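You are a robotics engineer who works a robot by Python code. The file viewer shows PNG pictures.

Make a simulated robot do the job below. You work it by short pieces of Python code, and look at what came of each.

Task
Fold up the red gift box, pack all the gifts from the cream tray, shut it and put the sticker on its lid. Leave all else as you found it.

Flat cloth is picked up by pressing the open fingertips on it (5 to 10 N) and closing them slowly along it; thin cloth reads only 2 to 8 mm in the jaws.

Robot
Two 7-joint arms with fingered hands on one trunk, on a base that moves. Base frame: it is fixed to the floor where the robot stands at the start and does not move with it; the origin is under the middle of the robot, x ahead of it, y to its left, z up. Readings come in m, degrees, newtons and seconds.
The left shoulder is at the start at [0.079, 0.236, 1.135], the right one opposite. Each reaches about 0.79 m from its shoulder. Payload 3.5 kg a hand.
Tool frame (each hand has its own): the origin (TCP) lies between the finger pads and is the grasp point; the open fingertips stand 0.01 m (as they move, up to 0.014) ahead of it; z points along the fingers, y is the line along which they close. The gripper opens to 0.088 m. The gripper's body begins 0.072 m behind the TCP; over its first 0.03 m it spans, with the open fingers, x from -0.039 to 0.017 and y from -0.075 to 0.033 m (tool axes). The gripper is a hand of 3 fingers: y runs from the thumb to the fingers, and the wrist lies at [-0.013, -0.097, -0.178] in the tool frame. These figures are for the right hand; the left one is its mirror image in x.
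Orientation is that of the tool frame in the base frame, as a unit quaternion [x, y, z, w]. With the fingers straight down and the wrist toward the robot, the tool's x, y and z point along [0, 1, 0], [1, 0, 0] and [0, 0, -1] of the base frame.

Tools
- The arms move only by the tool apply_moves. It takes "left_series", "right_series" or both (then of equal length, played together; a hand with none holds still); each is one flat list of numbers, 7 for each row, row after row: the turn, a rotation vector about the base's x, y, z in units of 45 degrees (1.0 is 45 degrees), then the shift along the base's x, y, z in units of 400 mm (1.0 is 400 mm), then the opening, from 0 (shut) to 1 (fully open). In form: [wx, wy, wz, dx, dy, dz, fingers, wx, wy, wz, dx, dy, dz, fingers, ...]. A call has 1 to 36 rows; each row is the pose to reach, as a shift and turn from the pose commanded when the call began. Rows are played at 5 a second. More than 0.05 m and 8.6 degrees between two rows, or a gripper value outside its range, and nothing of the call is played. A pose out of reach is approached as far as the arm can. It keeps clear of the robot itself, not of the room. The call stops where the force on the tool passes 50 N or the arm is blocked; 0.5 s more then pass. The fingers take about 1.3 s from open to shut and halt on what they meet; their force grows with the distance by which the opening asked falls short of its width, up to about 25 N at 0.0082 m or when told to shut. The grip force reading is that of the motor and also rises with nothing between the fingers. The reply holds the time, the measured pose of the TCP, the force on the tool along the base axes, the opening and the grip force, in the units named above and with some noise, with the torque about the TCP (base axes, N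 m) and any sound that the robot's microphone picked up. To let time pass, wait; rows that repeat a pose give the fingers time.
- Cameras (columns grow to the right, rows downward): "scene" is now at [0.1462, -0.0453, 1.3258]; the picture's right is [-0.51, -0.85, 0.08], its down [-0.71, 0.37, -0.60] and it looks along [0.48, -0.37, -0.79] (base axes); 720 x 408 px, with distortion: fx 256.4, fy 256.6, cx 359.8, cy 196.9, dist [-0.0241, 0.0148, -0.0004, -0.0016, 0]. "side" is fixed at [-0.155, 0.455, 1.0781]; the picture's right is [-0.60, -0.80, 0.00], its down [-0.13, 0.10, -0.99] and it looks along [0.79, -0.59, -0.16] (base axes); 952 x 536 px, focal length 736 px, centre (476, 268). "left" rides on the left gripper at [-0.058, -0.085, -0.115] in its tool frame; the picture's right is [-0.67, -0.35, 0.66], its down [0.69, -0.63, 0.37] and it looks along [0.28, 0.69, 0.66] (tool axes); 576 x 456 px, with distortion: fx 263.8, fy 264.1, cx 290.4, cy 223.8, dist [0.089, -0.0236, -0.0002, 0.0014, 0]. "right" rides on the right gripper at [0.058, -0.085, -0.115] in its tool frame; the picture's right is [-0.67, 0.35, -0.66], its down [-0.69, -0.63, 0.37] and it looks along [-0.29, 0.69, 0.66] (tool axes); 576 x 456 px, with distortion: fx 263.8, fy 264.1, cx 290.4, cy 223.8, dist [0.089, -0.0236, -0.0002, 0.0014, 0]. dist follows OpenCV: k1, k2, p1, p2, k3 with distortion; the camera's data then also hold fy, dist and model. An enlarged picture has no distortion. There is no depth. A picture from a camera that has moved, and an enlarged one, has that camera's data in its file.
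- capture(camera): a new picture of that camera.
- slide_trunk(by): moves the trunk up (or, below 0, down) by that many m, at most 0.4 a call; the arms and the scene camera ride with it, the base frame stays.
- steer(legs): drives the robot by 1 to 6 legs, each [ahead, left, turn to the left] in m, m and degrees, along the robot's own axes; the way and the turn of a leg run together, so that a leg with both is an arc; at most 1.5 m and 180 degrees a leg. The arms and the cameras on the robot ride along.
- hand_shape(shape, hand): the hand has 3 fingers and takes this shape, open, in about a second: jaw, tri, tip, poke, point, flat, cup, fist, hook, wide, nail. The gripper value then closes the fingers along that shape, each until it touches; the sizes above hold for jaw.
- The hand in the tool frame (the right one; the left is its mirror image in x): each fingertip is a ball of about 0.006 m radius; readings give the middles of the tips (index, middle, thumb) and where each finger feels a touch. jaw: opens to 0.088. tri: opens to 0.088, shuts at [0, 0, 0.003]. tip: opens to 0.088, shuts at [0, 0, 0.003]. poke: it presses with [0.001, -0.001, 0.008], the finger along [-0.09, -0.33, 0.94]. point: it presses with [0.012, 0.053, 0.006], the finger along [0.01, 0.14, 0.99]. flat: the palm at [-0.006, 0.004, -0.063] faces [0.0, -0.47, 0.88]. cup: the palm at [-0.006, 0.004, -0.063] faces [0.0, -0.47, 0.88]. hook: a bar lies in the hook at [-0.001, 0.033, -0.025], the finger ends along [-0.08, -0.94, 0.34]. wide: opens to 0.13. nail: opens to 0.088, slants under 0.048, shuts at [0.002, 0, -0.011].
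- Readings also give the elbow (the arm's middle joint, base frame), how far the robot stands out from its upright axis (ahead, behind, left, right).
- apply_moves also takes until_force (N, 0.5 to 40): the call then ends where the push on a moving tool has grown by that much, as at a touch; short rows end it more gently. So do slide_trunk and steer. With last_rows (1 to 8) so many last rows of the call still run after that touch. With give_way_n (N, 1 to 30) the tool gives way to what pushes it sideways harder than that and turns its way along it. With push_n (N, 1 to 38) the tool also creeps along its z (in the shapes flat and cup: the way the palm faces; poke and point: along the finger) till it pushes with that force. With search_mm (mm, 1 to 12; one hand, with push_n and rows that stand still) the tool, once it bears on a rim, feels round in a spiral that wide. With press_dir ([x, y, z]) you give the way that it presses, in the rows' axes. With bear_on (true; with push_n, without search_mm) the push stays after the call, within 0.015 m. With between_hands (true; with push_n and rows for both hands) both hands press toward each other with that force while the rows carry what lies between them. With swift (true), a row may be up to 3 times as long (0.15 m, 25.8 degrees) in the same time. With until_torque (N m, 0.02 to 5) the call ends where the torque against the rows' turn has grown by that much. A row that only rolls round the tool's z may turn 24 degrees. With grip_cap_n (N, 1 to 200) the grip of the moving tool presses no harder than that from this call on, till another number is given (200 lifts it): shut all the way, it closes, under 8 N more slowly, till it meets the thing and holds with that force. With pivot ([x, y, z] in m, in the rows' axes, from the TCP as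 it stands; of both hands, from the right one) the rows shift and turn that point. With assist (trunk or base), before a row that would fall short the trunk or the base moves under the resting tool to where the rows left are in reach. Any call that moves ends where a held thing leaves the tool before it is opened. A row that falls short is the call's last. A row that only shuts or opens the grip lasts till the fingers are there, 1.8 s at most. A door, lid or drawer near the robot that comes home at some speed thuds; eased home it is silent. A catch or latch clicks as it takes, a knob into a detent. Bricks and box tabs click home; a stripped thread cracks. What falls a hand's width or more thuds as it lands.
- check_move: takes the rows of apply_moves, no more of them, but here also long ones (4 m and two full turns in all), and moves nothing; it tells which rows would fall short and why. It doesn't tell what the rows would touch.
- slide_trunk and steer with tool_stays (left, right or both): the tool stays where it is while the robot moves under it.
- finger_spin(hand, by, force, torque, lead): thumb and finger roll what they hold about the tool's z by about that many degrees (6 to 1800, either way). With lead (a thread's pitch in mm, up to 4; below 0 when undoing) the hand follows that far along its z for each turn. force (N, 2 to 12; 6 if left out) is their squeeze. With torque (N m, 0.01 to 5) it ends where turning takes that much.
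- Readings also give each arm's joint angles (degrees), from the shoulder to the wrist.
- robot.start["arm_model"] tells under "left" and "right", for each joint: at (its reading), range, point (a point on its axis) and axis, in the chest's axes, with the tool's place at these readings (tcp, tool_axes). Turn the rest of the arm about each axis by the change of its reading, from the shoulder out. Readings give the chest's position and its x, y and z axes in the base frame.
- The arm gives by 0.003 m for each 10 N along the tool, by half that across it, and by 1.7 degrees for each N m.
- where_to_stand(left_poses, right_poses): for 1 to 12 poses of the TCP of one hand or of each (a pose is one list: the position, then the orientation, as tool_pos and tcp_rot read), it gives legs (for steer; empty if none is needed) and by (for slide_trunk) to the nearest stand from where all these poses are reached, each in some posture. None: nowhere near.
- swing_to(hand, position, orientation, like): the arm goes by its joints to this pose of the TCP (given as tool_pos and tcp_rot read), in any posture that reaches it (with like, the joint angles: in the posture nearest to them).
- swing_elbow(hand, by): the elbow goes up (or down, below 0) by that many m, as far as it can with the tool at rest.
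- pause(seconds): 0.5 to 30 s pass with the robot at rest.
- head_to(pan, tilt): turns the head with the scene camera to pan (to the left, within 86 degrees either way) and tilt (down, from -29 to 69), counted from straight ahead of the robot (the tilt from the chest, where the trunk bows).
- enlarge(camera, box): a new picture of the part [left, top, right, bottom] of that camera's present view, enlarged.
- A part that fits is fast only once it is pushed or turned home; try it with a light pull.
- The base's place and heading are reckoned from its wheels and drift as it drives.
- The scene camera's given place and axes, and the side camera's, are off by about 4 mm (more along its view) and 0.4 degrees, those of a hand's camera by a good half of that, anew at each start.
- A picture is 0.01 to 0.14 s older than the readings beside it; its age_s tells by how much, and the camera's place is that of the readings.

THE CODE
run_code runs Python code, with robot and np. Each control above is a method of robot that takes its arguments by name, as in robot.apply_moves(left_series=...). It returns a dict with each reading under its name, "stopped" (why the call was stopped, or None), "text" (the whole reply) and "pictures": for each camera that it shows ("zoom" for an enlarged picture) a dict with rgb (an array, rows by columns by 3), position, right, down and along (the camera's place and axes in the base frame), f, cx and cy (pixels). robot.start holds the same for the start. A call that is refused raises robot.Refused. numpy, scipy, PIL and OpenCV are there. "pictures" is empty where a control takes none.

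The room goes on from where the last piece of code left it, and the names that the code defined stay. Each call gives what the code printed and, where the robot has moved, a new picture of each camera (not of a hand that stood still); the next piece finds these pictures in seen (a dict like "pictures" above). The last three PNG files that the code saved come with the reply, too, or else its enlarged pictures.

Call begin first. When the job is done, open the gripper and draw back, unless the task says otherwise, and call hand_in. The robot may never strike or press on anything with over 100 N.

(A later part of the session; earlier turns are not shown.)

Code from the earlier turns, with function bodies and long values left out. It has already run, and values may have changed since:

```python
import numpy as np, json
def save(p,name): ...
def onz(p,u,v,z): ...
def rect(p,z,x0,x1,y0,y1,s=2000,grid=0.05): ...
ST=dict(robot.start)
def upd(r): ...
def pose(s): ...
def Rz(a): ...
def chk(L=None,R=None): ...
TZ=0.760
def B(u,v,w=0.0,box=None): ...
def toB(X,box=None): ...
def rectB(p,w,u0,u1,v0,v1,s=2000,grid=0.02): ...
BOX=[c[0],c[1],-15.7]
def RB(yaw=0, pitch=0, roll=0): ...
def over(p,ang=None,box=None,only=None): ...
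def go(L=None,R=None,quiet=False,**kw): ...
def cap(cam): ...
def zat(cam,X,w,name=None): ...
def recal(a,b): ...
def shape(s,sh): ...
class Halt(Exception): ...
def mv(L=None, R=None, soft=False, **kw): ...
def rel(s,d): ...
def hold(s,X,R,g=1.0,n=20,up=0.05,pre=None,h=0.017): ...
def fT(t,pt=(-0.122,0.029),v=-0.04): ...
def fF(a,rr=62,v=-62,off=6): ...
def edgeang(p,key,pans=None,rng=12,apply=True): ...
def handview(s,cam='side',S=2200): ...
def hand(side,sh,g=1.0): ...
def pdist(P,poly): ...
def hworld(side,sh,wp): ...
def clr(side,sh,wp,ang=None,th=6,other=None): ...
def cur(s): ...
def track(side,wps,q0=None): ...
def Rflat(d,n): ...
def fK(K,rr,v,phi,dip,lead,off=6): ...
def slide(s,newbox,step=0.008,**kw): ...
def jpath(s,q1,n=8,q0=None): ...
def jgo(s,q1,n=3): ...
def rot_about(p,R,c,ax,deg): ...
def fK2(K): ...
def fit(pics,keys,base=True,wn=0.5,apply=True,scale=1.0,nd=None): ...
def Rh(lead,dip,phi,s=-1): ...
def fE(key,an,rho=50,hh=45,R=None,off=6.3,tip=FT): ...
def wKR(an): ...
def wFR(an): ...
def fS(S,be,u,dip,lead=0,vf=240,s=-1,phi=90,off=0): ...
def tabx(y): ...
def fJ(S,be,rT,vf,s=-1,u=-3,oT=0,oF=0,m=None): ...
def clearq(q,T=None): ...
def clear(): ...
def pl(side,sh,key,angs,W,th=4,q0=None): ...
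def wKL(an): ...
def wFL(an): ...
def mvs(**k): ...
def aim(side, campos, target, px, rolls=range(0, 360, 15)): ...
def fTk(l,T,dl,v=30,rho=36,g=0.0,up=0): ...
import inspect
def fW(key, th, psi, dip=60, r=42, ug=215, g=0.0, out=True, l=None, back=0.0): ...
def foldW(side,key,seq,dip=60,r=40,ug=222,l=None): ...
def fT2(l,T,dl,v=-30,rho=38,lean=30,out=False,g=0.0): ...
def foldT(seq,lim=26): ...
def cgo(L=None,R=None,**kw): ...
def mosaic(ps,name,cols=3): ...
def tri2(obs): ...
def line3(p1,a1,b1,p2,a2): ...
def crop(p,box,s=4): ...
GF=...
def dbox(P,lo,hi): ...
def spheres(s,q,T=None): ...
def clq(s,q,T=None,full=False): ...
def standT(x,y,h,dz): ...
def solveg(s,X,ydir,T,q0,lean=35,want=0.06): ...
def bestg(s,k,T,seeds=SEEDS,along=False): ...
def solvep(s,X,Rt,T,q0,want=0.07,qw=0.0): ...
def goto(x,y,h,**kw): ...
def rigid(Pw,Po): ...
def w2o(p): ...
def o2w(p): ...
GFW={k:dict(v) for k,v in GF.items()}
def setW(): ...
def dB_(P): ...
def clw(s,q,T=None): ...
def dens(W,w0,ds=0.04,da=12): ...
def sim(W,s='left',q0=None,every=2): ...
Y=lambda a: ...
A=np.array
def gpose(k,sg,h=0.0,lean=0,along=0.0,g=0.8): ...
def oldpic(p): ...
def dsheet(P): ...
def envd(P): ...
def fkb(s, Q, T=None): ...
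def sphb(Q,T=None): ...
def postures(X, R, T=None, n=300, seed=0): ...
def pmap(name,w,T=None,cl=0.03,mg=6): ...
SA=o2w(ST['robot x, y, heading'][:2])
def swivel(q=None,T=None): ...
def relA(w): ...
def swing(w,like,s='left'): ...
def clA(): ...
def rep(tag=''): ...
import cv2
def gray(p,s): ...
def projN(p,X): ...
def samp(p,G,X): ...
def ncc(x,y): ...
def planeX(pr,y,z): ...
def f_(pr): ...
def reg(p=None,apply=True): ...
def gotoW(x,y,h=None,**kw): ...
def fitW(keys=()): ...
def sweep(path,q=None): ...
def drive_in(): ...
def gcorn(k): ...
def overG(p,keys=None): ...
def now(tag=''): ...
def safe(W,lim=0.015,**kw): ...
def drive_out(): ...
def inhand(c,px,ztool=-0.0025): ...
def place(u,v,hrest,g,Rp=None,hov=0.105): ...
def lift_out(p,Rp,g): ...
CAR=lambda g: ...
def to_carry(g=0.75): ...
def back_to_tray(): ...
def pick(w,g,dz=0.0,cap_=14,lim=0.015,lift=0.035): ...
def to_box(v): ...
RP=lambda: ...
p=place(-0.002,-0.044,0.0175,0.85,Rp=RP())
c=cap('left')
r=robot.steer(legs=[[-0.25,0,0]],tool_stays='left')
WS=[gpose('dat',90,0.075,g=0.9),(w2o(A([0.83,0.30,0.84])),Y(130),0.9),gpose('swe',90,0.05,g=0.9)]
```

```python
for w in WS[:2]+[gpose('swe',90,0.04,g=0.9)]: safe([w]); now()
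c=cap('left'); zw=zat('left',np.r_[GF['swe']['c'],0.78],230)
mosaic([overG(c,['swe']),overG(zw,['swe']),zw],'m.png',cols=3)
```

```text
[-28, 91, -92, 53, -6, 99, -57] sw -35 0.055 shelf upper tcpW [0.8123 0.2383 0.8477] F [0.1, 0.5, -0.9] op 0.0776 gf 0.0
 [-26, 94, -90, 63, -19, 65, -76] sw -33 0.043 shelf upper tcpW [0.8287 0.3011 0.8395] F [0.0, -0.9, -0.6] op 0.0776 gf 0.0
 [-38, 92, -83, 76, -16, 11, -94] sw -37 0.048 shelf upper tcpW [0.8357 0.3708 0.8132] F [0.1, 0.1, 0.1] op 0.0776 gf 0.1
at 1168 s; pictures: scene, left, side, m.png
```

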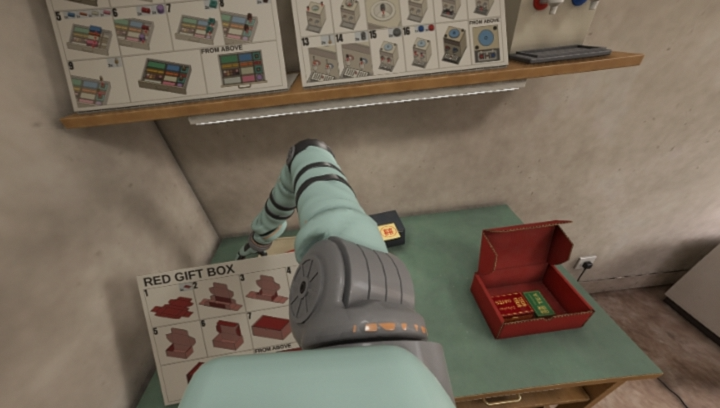

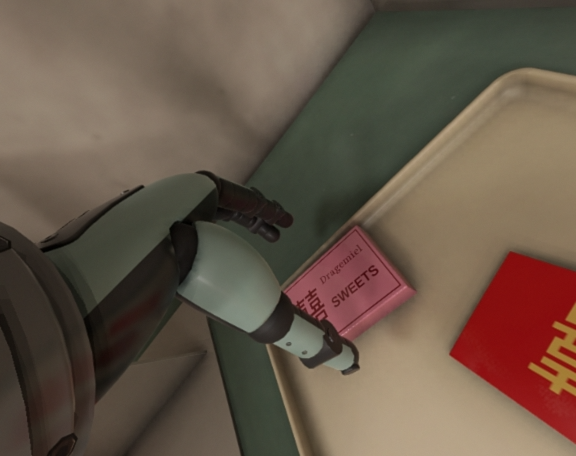

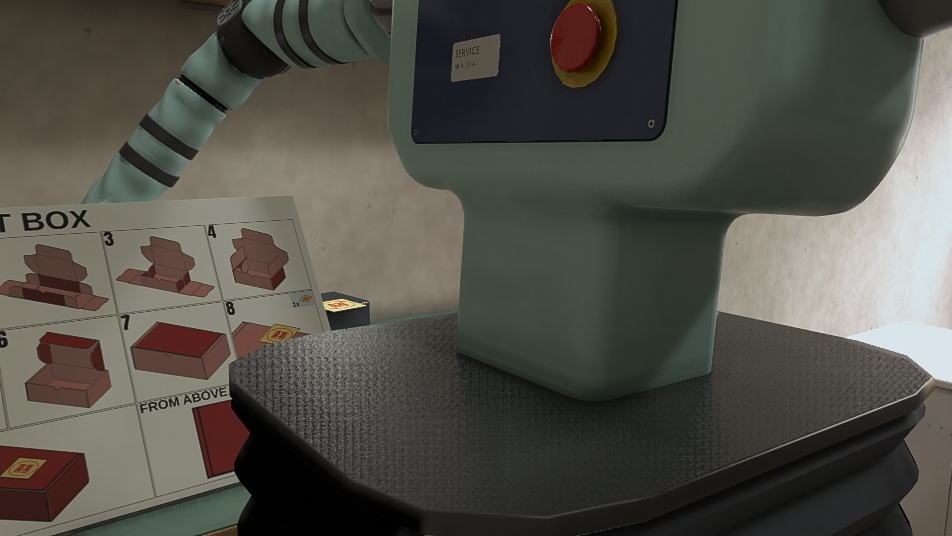

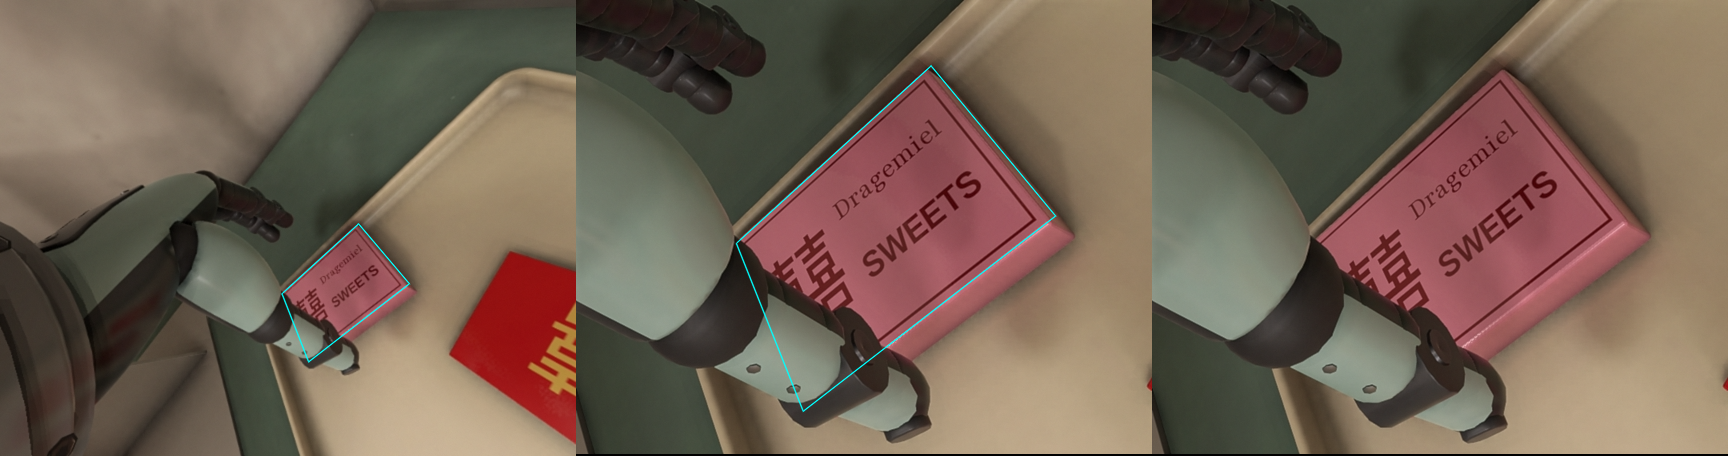

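```python
G=GF['swe']; ex=Rz(G['a']).apply([1,0,0]); ey=Rz(G['a']).apply([0,1,0])
E=A([onz(zw,u,v,0.7795) for u,v in ((349,68),(170,228),(472,220))]); c0=np.r_[G['c'],0.7795]
print([(round(1000*(e-c0)@ex,1),round(1000*(e-c0)@ey,1)) for e in E],ST['left_fingertips'])
lf=((E[0]+E[1])/2-c0)@ey; R=Y(G['a']+90); tp=A(ST['left_fingertips'])[:2].mean(0)
Xt=c0+ey*(lf+0.0055)-0.002*ex; X=Xt-R.apply([tp[0]*0,tp[1],0]); X[2]=0.7875
safe([(X+[0,0,0.012],R,0.9)]); now()
r=mv(L=[(X-[0,0,0.005],R,0.9)],soft=True,until_force=2,step=0.0015,quiet=True); now(); print(r.get('left_touch'))
p=pose('left')[0]; print('tip z',p[2]-tp[2])
```

```text
[(np.float64(37.4), np.float64(26.3)), (np.float64(-33.8), np.float64(27.2)), (np.float64(37.2), np.float64(-25.3))] [[-0.0049, 0.045, 0.003], [0.0091, 0.0451, 0.0032], [0.0005, -0.0458, 0.0018]]
 [-30, 91, -90, 77, -19, 10, -88] sw -38 0.053 sheet fore tcpW [0.83   0.3592 0.7989] F [-0.3, 0.2, -0.5] op 0.0776 gf 0.1
STOPPED: stopped in row 11 (left hand): the force on the tool changed by as much as was asked; the commanded 
L tips [[227, 781, 22], [213, 783, 23], [212, 690, 24]] F [ 0.4 -0.2  0. ] op 0.0779 gf 0.0 q [-28, 89, -92, 74, -20, 10, -87] clr 0.07
 [-28, 89, -92, 74, -20, 10, -87] sw -39 0.047 sheet fore tcpW [0.8327 0.3625 0.7861] F [0.4, -0.2, 0.0] op 0.0779 gf 0.0
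None
tip z 0.783
at 1172 s; pictures: scene, left, side
```

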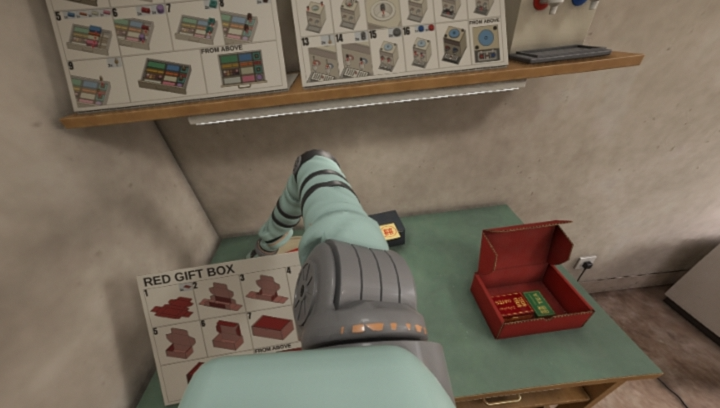

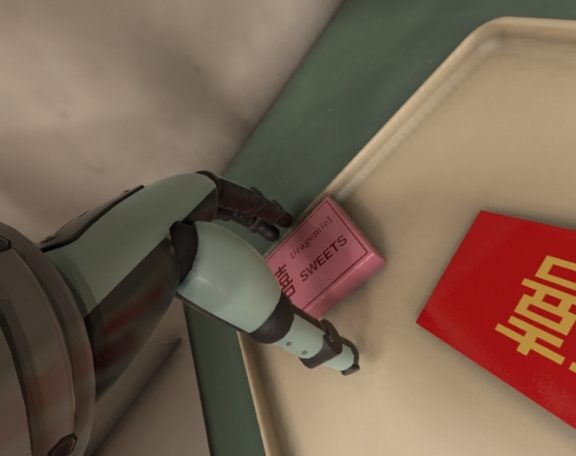

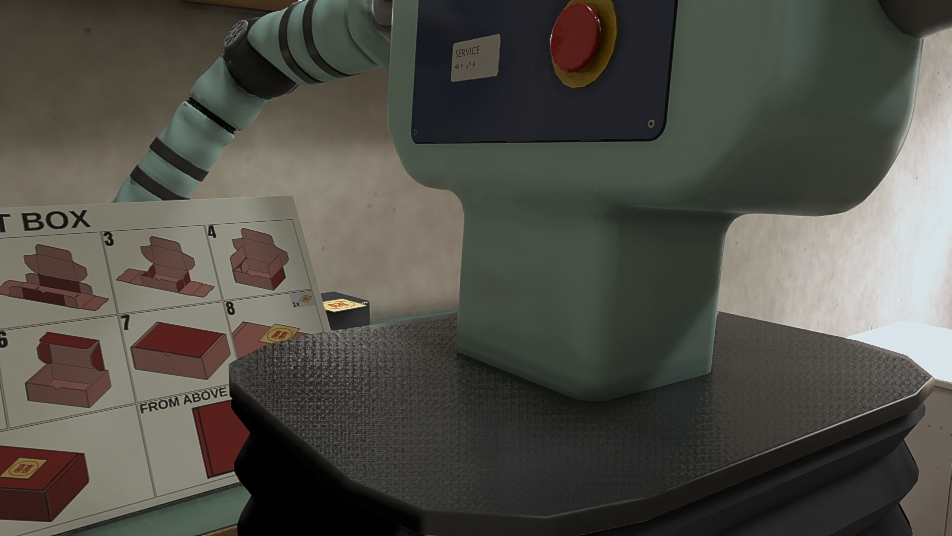

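```python
p=np.r_[X[:2],0.7858]
for dy,dz in ((0.003,0.0002),(0.006,0.0008),(0.011,0.002),(0.017,0.0035),(0.025,0.004)):
    try: mv(L=[(p-ey*dy-[0,0,dz],R,0.9)],step=0.002,quiet=True)
    except Halt as e: print(e)
    print(dy,np.round(ST['left_tool_pos'],4),ST['left_wrist_force'],ST.get('left_touch'))
    if np.linalg.norm(ST['left_wrist_force'])>5: break
c=cap('left'); save(overG(c,['swe','env']),'a.png')
```

```text
0.003 [0.8639 0.3143 0.786 ] [0.9, 1.8, 2.4] [[-0.0049, 0.0464, 0.0082], [0.0079, 0.0473, 0.0077], None]
0.006 [0.8632 0.3112 0.7853] [0.8, 2.8, 6.1] [[-0.0052, 0.0457, 0.0081], [0.0081, 0.0478, 0.0097], None]
at 1174 s; pictures: scene, left, side, a.png
```

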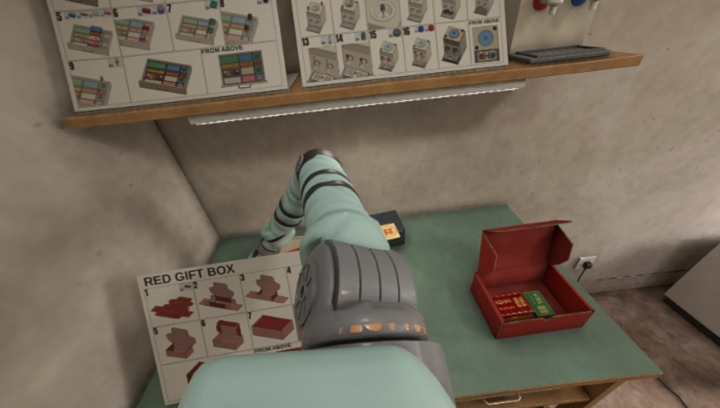

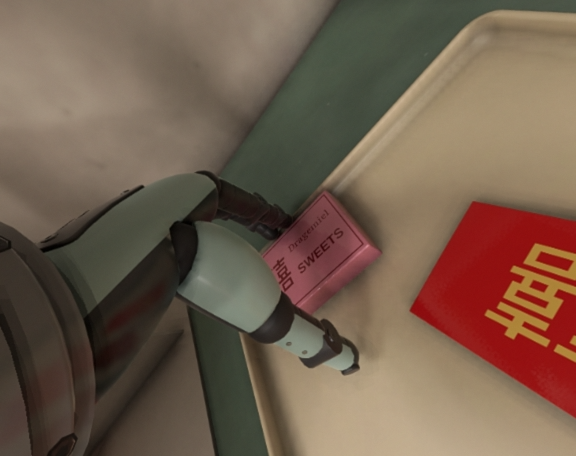

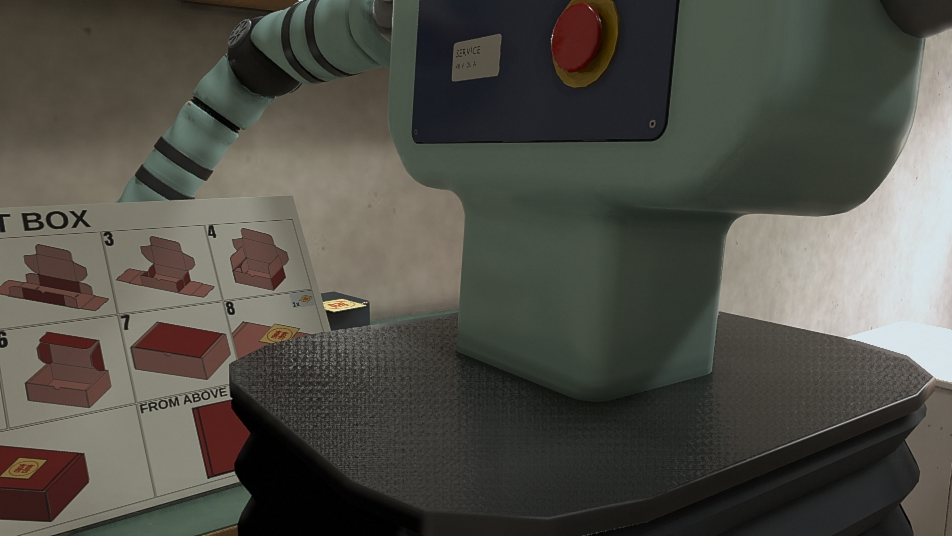

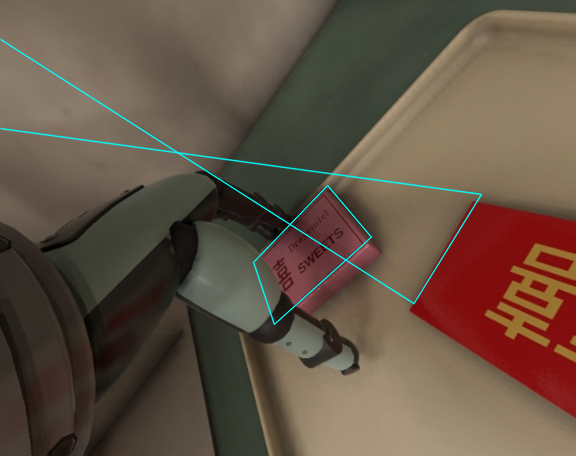

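```python
for dy,dz in ((0.009,0.0002),(0.012,0.0007),(0.016,0.0015),(0.022,0.0025),(0.029,0.003)):
    try: mv(L=[(p-ey*dy-[0,0,dz],R,0.9)],step=0.002,quiet=True)
    except Halt as e: print(e)
    ST.pop('left_touch',None); r=robot.pause(seconds=0.5); upd(r)
    print(dy,np.round(ST['left_tool_pos'],4),r['left_mean force'],r.get('left_touch'))
    if np.linalg.norm(r['left_mean force'])>6: break
c=cap('left'); save(overG(c,['swe']),'a.png')
```

```text
0.009 [0.8614 0.3059 0.7861] [0.12, 2.23, 5.1] [None, [0.0071, 0.0468, 0.0092], None]
0.012 [0.8634 0.3056 0.7866] [-0.84, 1.72, 5.43] [[-0.0057, 0.0448, 0.0091], [0.0085, 0.045, 0.0088], None]
0.016 [0.8625 0.3036 0.7846] [-0.48, 2.33, 8.86] [[-0.0049, 0.0459, 0.0082], [0.0078, 0.048, 0.0083], None]
at 1178 s; pictures: scene, left, side, a.png
```

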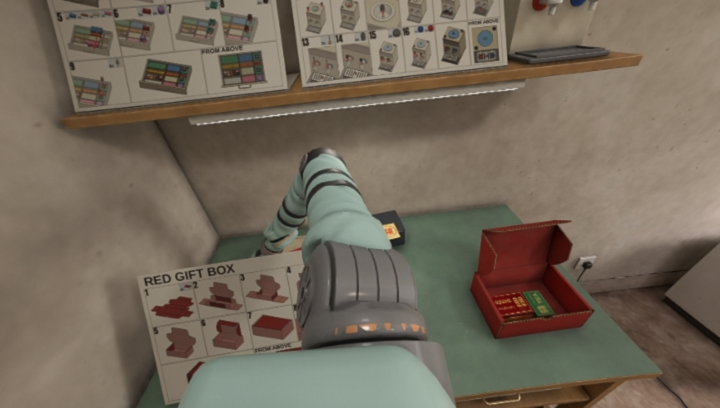

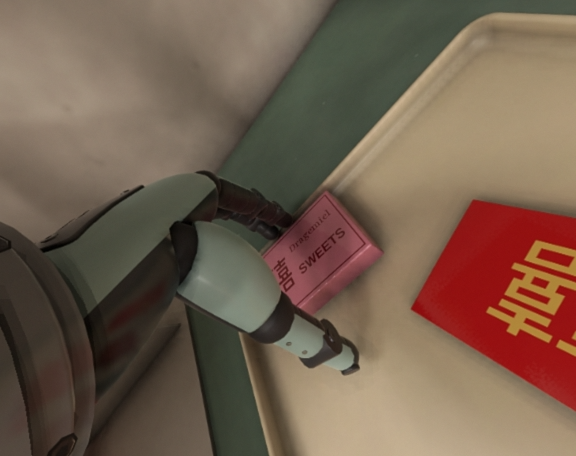

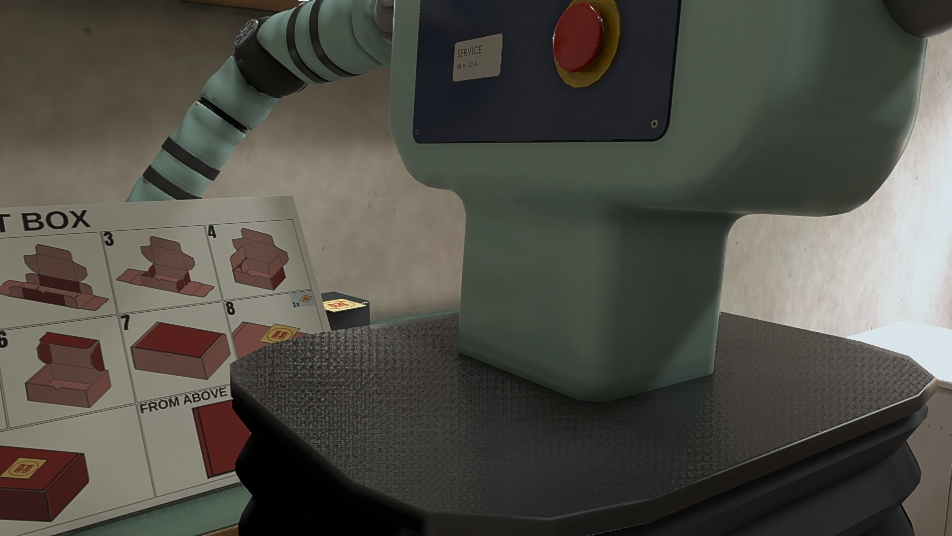

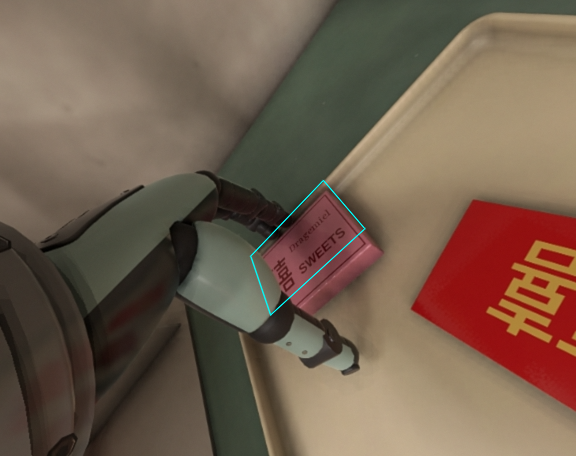

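```python
ref=zw   # close-up from before the drag
for dy,dz in ((0.010,0.0012),(0.004,0.0012)):
    try: mv(L=[(p-ey*dy-[0,0,dz],R,0.9)],step=0.002,quiet=True)
    except Halt as e: print(e)
    print(dy,np.round(ST['left_tool_pos'],4),ST['left_wrist_force'])
for i in range(3):
    try: mv(L=[(p-ey*0.004+[0,0,0.008],R,0.9)],step=0.003,hold=1,quiet=True); break
    except Halt as e: print(e)
c=cap('left'); z2=zat('left',np.r_[GF['swe']['c'],0.78],230)
x0,y0=GF['swe']['c']
r1=rect(ref,0.7785,x0-0.06,x0+0.08,y0-0.06,y0+0.06,4000,0.02); r2=rect(z2,0.7785,x0-0.06,x0+0.08,y0-0.06,y0+0.06,4000,0.02)
mosaic([r1,r2],'m.png',cols=2)
```

```text
0.01 [0.8628 0.306  0.7859] [0.3, 3.5, 8.4]
0.004 [0.8642 0.3108 0.7865] [0.2, -1.5, 12.4]
at 1181 s; pictures: scene, left, side, m.png
```

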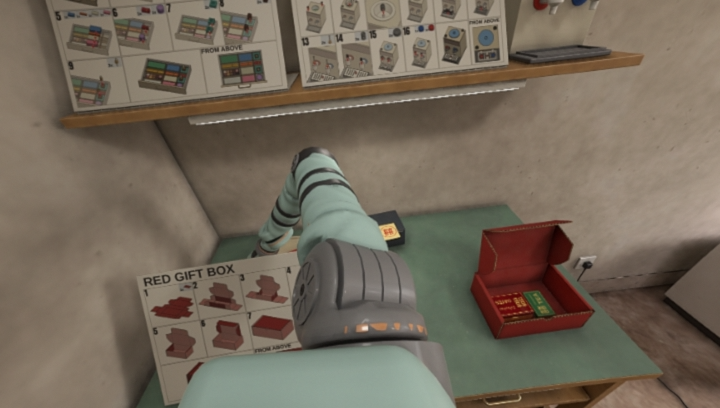

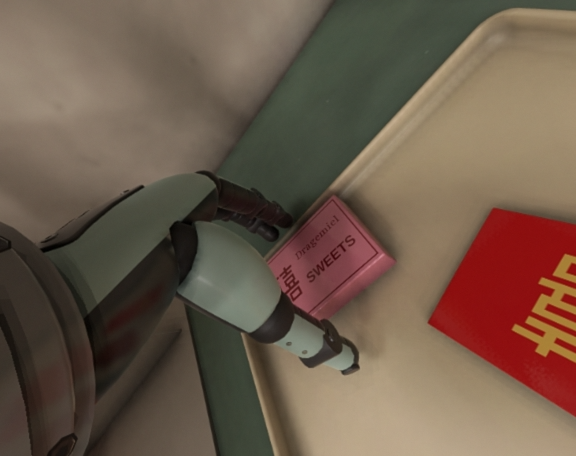

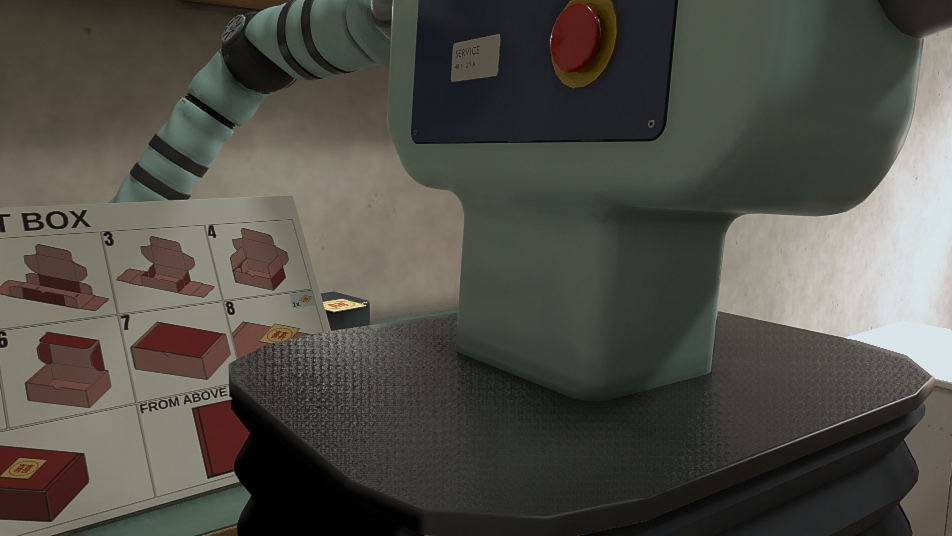

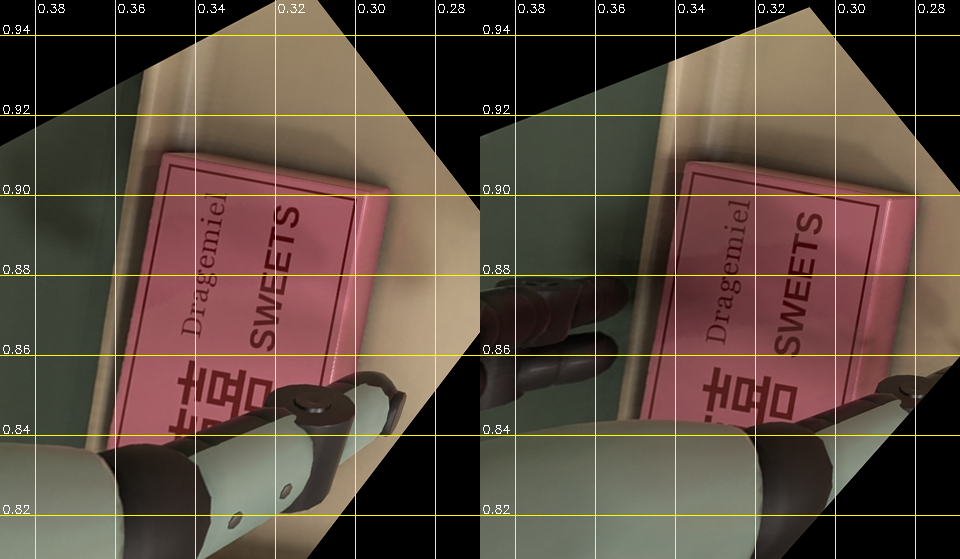

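```python
def getswe(z2,px):
    E=A([onz(z2,u,v,0.7795) for u,v in px]); return E
GF['swe']['c']=tuple(A(GF['swe']['c'])+[-0.0015-0.0015,-0.0105+0.001]); G=GF['swe']
save(overG(z2,['swe']),'a.png')
c0=np.r_[G['c'],0.7795]
def tipsat(dy,z,g=0.9): 
    X=c0+ey*(0.0258+dy)-R.apply([0,0.045,0]); X[2]=z; return (X,R,g)
def feel(dy):
    for i in range(3):
        try: go(L=[tipsat(dy,0.7945)],quiet=True); break
        except Halt as e: print(e)
    r=mv(L=[tipsat(dy,0.783)],soft=True,until_force=1.5,step=0.001,quiet=True)
    zs_=[]; 
    for i in range(3): r2=robot.pause(seconds=0.5); upd(r2); zs_.append(r2['left_tool_pos'][2])
    print(dy,'z',np.round(np.mean(zs_),4),r2['left_mean force'],r2.get('left_touch'))
    for i in range(3):
        try: mv(L=[tipsat(dy,0.7945)],quiet=True); break
        except Halt as e: pass
feel(-0.008); feel(0.0065)
```

```text
STOPPED: stopped in row 7 (left hand): the force on the tool changed by as much as was asked; the commanded p
  > left_touch: [-, [0.0058, 0.0472, 0.0101], -]
L tips [[226, 755, 28], [211, 757, 28], [210, 665, 29]] F [ 0.1 -0.8 -0.1] op 0.0781 gf 0.1 q [-20, 92, -100, 79, -24, 9, -81] clr 0.08
-0.008 z 0.7905 [-0.11, -0.08, 0.3] [None, [0.0058, 0.048, 0.0106], None]
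STOPPED: stopped in row 8 (left hand): the force on the tool changed by as much as was asked; the commanded p
  > left_touch: [[-0.0049, 0.0439, 0.008], [0.0082, 0.0438, 0.0081], -]
L tips [[224, 769, 22], [210, 771, 22], [209, 679, 24]] F [-0.8 -0.7  1.6] op 0.0781 gf 0.2 q [-25, 90, -94, 76, -23, 11, -84] clr 0.08
0.0065 z 0.7858 [-0.27, 0.63, 1.43] [[-0.0052, 0.0448, 0.0076], [0.01, 0.0441, 0.0084], None]
at 1192 s; pictures: scene, left, side, a.png
```

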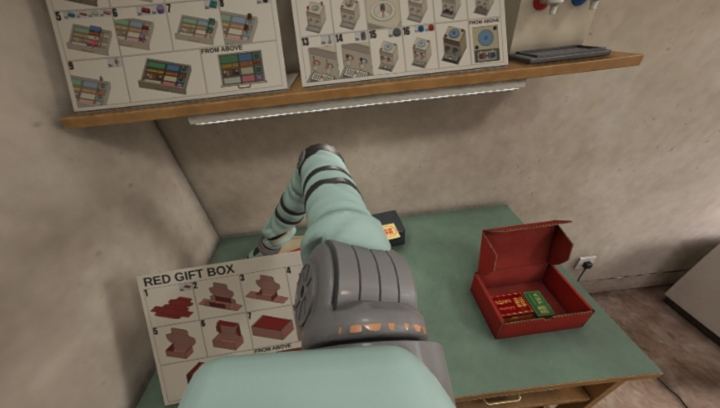

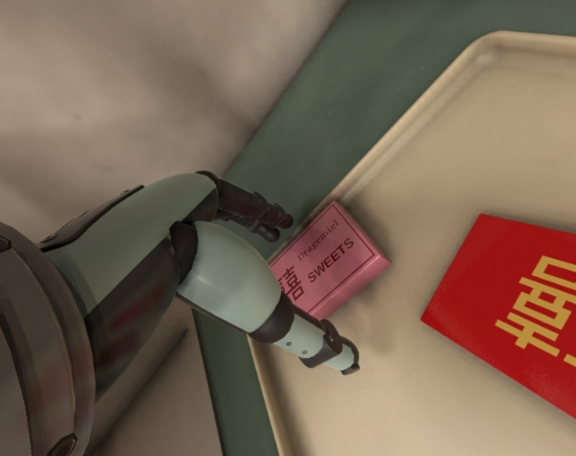

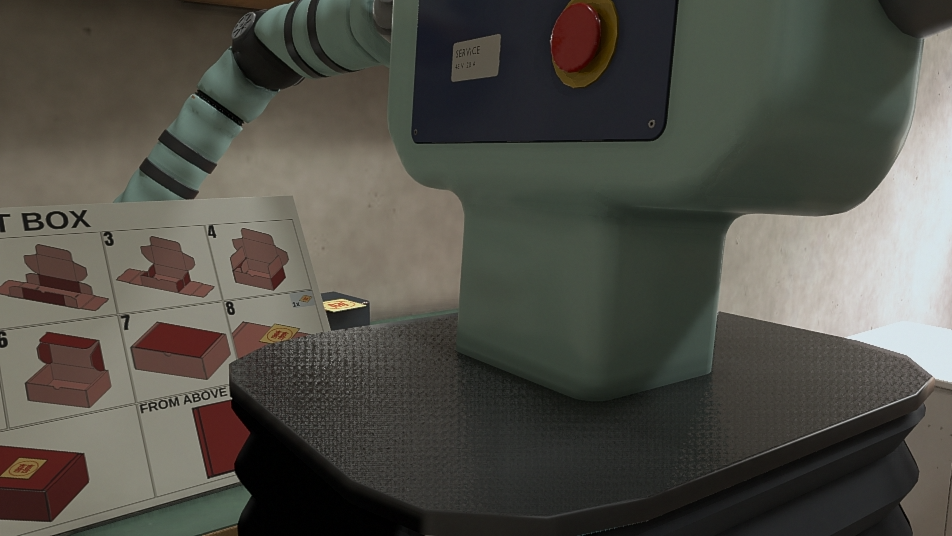

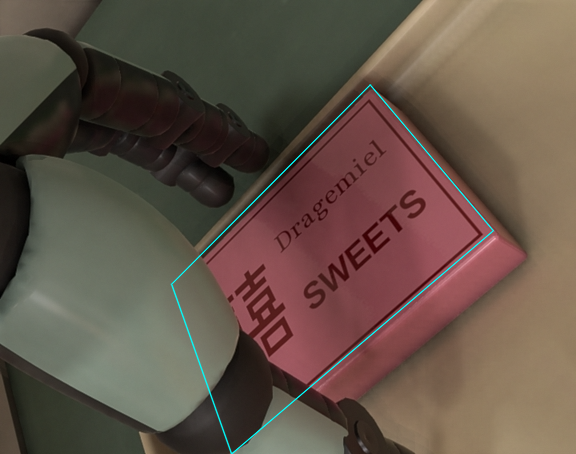

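```python
go(L=[tipsat(0.0075,0.7877)],quiet=True,step=0.003)
for dy,z in ((0.0,0.7877),(-0.006,0.7875),(-0.012,0.7865),(-0.019,0.785)):
    try: mv(L=[tipsat(dy,z)],step=0.002,quiet=True)
    except Halt as e: print(e)
    r=robot.pause(seconds=0.5); upd(r)
    print(dy,np.round(ST['left_tool_pos'],4),r['left_mean force'],r.get('left_touch'))
    if np.linalg.norm(r['left_mean force'])>3.5: break
z2=zat('left',np.r_[GF['swe']['c'],0.78]-0.015*ey,230)
save(rect(z2,0.7785,x0-0.06,x0+0.08,y0-0.08,y0+0.04,4000,0.02),'r.png')
```

```text
0.0 [0.8626 0.303  0.7856] [0.28, 0.83, 1.37] [None, [0.006, 0.0485, 0.0104], None]
-0.006 [0.8615 0.2914 0.7885] [0.06, -0.03, -0.06] None
-0.012 [0.8594 0.2903 0.7857] [0.53, 0.05, 0.06] None
-0.019 [0.8597 0.2818 0.7855] [0.37, -0.09, 0.28] None
at 1201 s; pictures: scene, left, side, r.png
```

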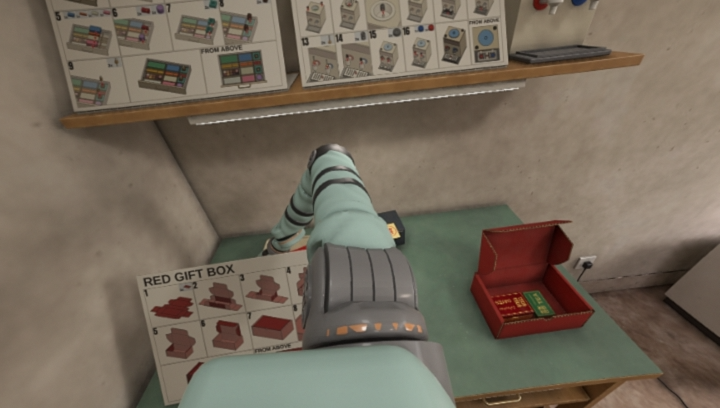

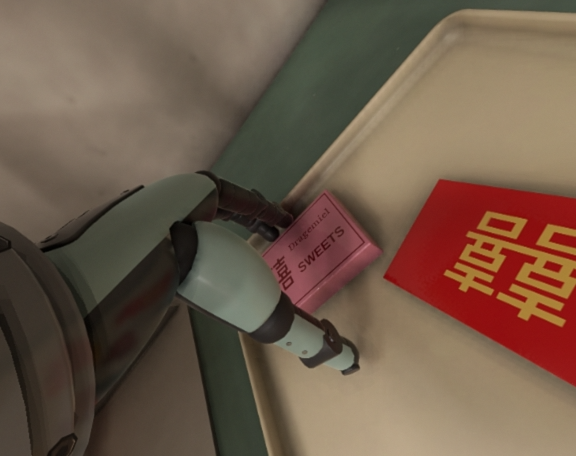

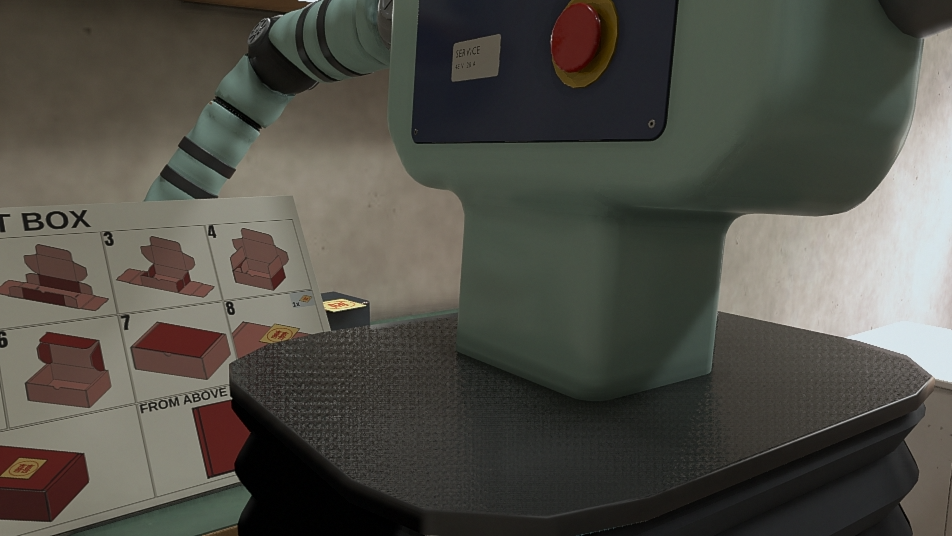

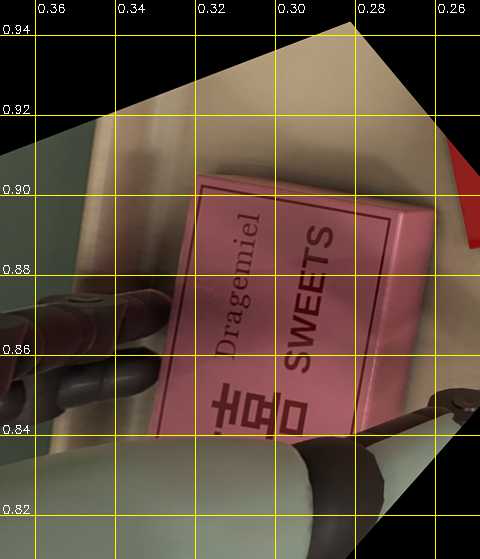

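```python
GF['swe'].update(c=(0.8626,0.3010),a=-10.0)
w=gpose('swe',90); w=(w[0]+w[1].apply([0,-0.002,0]),w[1])
p=pose('left')[0]
mv(L=[(p+0.002*ey+[0,0,0.012],R,0.9)],quiet=True)
zg=pick(w,0.68,dz=0.0028,lim=0.012)
c=cap('left')
```

```text
hover [-26, 94, -94, 81, -23, 10, -84] sw -38 0.045 shelf upper tcpW [0.8292 0.342  0.8058] F [0.0, 0.1, 0.1] op 0.0641 gf 1.2
pred (np.float64(0.04489421171795195), 'sheet', 'fore')
down False [-21, 89, -98, 76, -25, 10, -80] sw -39 0.044 sheet fore tcpW [0.8295 0.3438 0.7783] F [-0.3, 1.2, 0.1] op 0.0604 gf 0.1
None
shut [-21, 89, -98, 75, -25, 11, -81] sw -38 0.046 sheet fore tcpW [0.8318 0.3401 0.7777] F [-0.9, 0.0, 1.6] op 0.0462 gf 14.4
up [-27, 95, -92, 82, -23, 10, -84] sw -37 0.041 shelf upper tcpW [0.8298 0.3417 0.8141] F [-0.7, -0.3, -0.4] op 0.0462 gf 14.2
[[-0.0048, 0.0258, 0.0026], [0.0084, 0.026, 0.0042], [0.0001, -0.0259, 0.003]]
at 1209 s; pictures: scene, left, side
```

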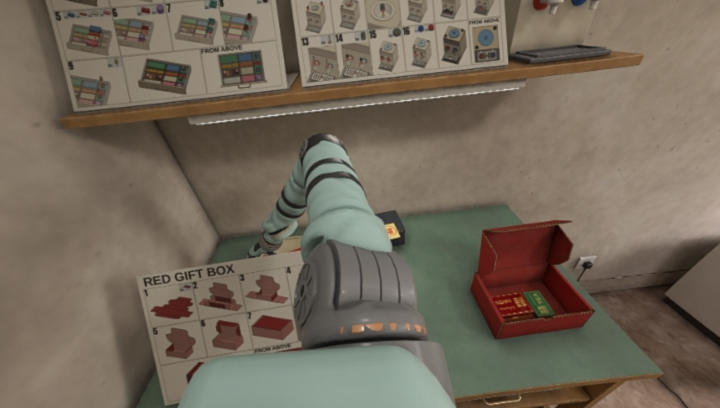

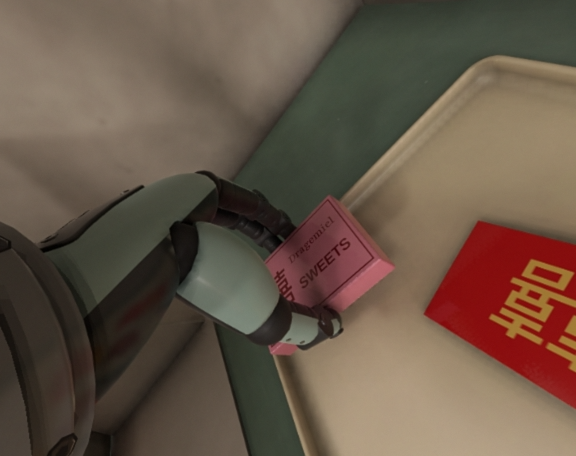

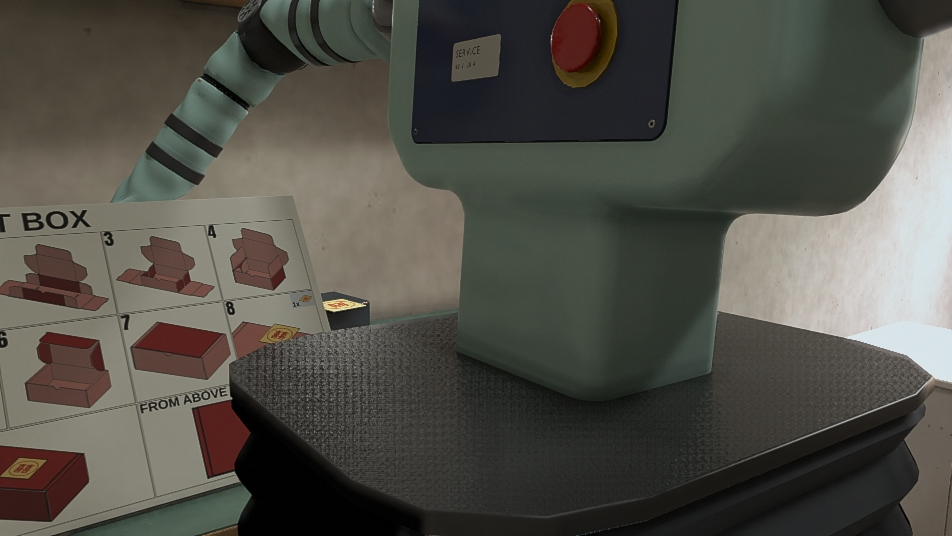

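```python
for w in WS[1::-1]: safe([(w[0],w[1],0.0)]); now()
safe([CAR(0.0)]); now()
drive_out(); now()
c=to_box(0.02)
r=robot.steer(legs=[[0.10,0,0]],tool_stays='left'); upd(r); print(r['stopped'],r['robot x, y, heading']); now()
c=cap('left'); fit([c],[],base=True,scale=0.5)
cgo(L=[(B(-0.012,-0.02,0.108),RB(0),0.0)],quiet=True); now()
c=cap('left'); save(np.hstack([over(c),c['rgb']]),'a.png')
print(np.round(inhand(c,[(329,196),(378,256)],-0.003)*1000,1))
```

```text
[-26, 94, -91, 63, -18, 64, -76] sw -33 0.044 shelf upper tcpW [0.8297 0.3007 0.8393] F [-0.5, 0.6, -0.7] op 0.0461 gf 14.0
 [-29, 91, -90, 53, -6, 99, -57] sw -34 0.054 shelf upper tcpW [0.8122 0.2396 0.8503] F [0.5, -0.6, -0.4] op 0.0461 gf 13.5
 [-28, 102, -93, 74, 36, 96, -16] sw -36 0.027 shelf upper tcpW [0.8247 0.1383 0.8691] F [0.5, -0.6, 0.4] op 0.046 gf 14.3
None [0.1759, 0.0107, -95.4] None
None [0.1346, -0.1482, -95.2] None
None [0.0179, -0.1614, -95.7] None
None [-0.1217, -0.1814, -95.4] None
None [-0.1272, -0.3409, -95.7] None
reg ncc 0.97 shift mm [ 1.4 -1.2] rot -0.08
robot in world [-0.1162 -0.3602] -91.89
 [-28, 102, -93, 74, 36, 96, -16] sw -36 0.033 lid wrist tcpW [ 0.5261 -0.3135  0.8699] F [-0.7, -0.3, 0.2] op 0.0448 gf 14.0
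 [-21, 116, -83, 103, 136, 34, 32] sw -20 0.022 lid fing tcpW [ 0.5945 -0.3495  0.8687] F [0.4, 1.1, -1.2] op 0.0448 gf 14.3
None [-0.1381, -0.4427, -95.7]
 [-28, 108, -92, 95, 114, 48, 48] sw -36 0.022 lid fing tcpW [ 0.5959 -0.3536  0.8684] F [-1.4, 0.0, -0.6] op 0.0446 gf 13.6
box [ 0.5918 -0.4033 -4.6084] {}
 [-25, 112, -89, 99, 122, 42, 43] sw -30 0.023 lid fing tcpW [ 0.5921 -0.3941  0.8679] F [0.3, -0.2, -0.8] op 0.0446 gf 13.6
[[-40.5  27.5  -2.9]
 [-40.4 -21.9  -2.9]]
at 1235 s; pictures: scene, right, left, side, a.png
```

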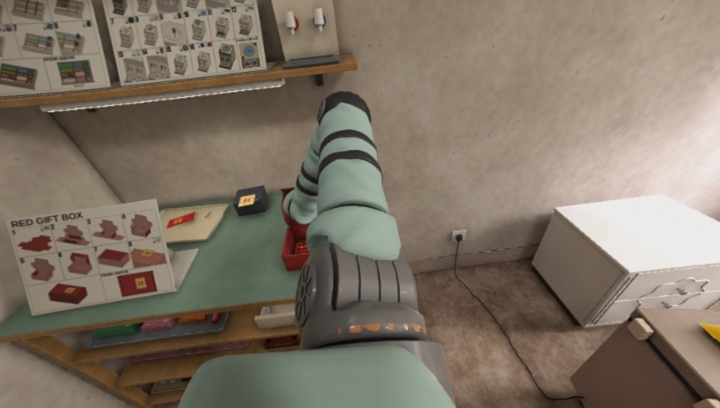

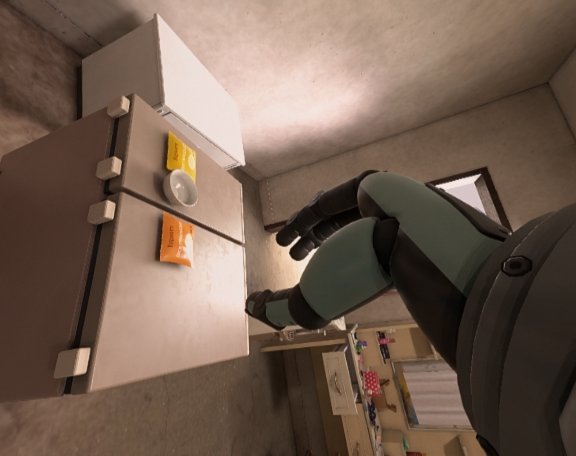

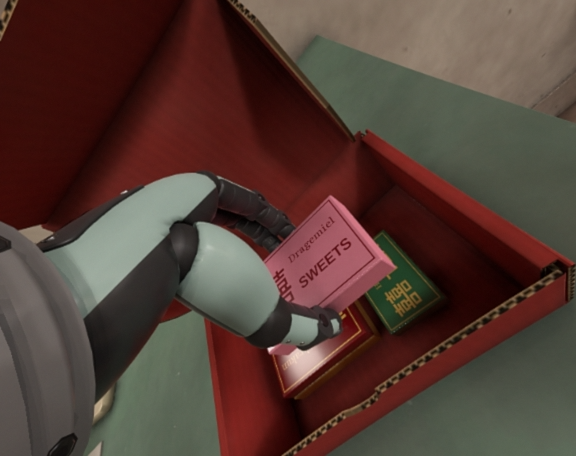

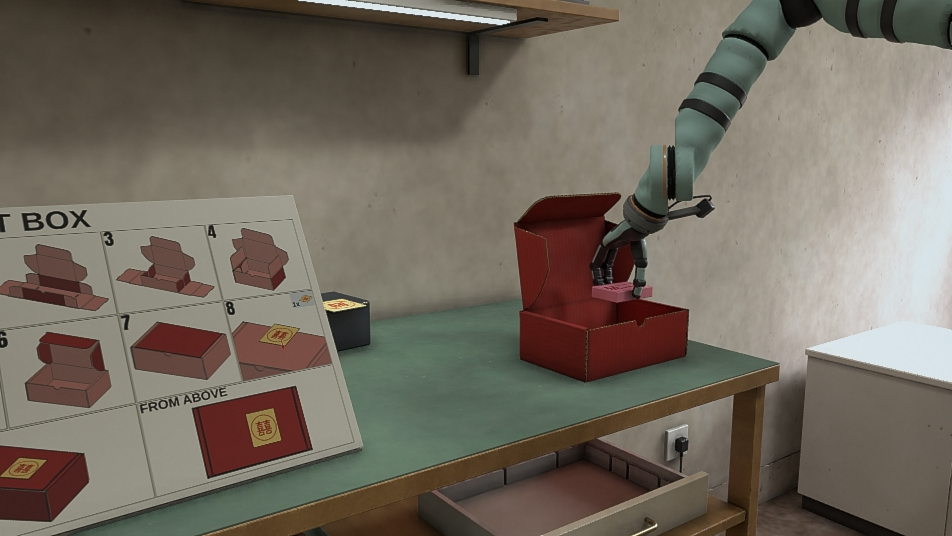

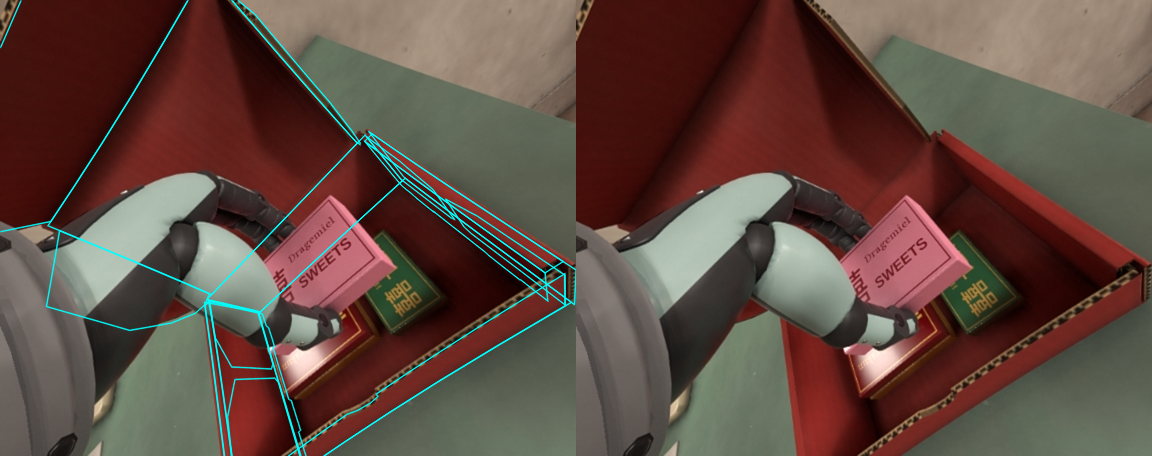

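```python
dv=toB(onz(c,366,322,TZ+0.030))
print('dates corner',np.round(dv*1000),'tea',[np.round(toB(onz(c,u,v,TZ+0.019))*1000) for u,v in ((391,326),(437,295))])
vv=min(-0.043,dv[1]-0.003-0.0375); print(vv)
assert vv>-0.05
p=place(-0.002,vv,0.0313,0.66)
lift_out(p,RB(0),0.66); now()
cgo(L=[(B(-0.015,0.0,0.118),RB(0),0.8)],quiet=True)
c=cap('left'); save(np.hstack([over(c),c['rgb']]),'a.png')
```

```text
dates corner [-24. -10.  30.] tea [array([-32., -21.,  19.]), array([-33., -59.,  19.])]
-0.05059110889478253
Traceback (most recent call last):
  File "code188", line 4, in <module>
    assert vv>-0.05
           ^^^^^^^^
AssertionError
at 1235 s; pictures: none, as the robot has not moved
```

```python
z=zat('left',B(-0.02,-0.02,0.025),150)
save(rectB(z,0.030,-0.07,0.07,-0.11,0.11) if False else z,'z.png'); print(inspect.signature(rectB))
def rB(p,w,u0=-0.07,u1=0.07,v0=-0.11,v1=0.11,s=4000):
    us=np.arange(u1,u0,-1/s); vs=np.arange(v1,v0,-1/s); U_,V_=np.meshgrid(us,vs,indexing='ij')
    X=np.r_[BOX[:2],TZ]+Rz(BOX[2]).apply(np.c_[U_.ravel(),V_.ravel(),np.full(U_.size,w)]); uv=projN(p,X).astype(np.float32)
    im=cv2.remap(np.ascontiguousarray(p['rgb']),uv[:,0].reshape(U_.shape),uv[:,1].reshape(U_.shape),cv2.INTER_CUBIC)
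    for u in np.arange(np.ceil(u0/0.02)*0.02,u1,0.02):
        y=int(round((u1-u)*s)); cv2.line(im,(0,y),(im.shape[1],y),(0,255,255),1); cv2.putText(im,'%d'%round(u*1000),(2,y-2),0,0.4,(255,255,255))
    for v in np.arange(np.ceil(v0/0.02)*0.02,v1,0.02):
        x=int(round((v1-v)*s)); cv2.line(im,(x,0),(x,im.shape[0]),(0,255,255),1); cv2.putText(im,'%d'%round(v*1000),(x+2,12),0,0.4,(255,255,255))
    return im
save(rB(z,0.030,-0.06,0.04,-0.09,0.06,5000),'r.png')
```

```text
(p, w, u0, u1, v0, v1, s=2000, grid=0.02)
at 1235 s; pictures: z.png, r.png
```

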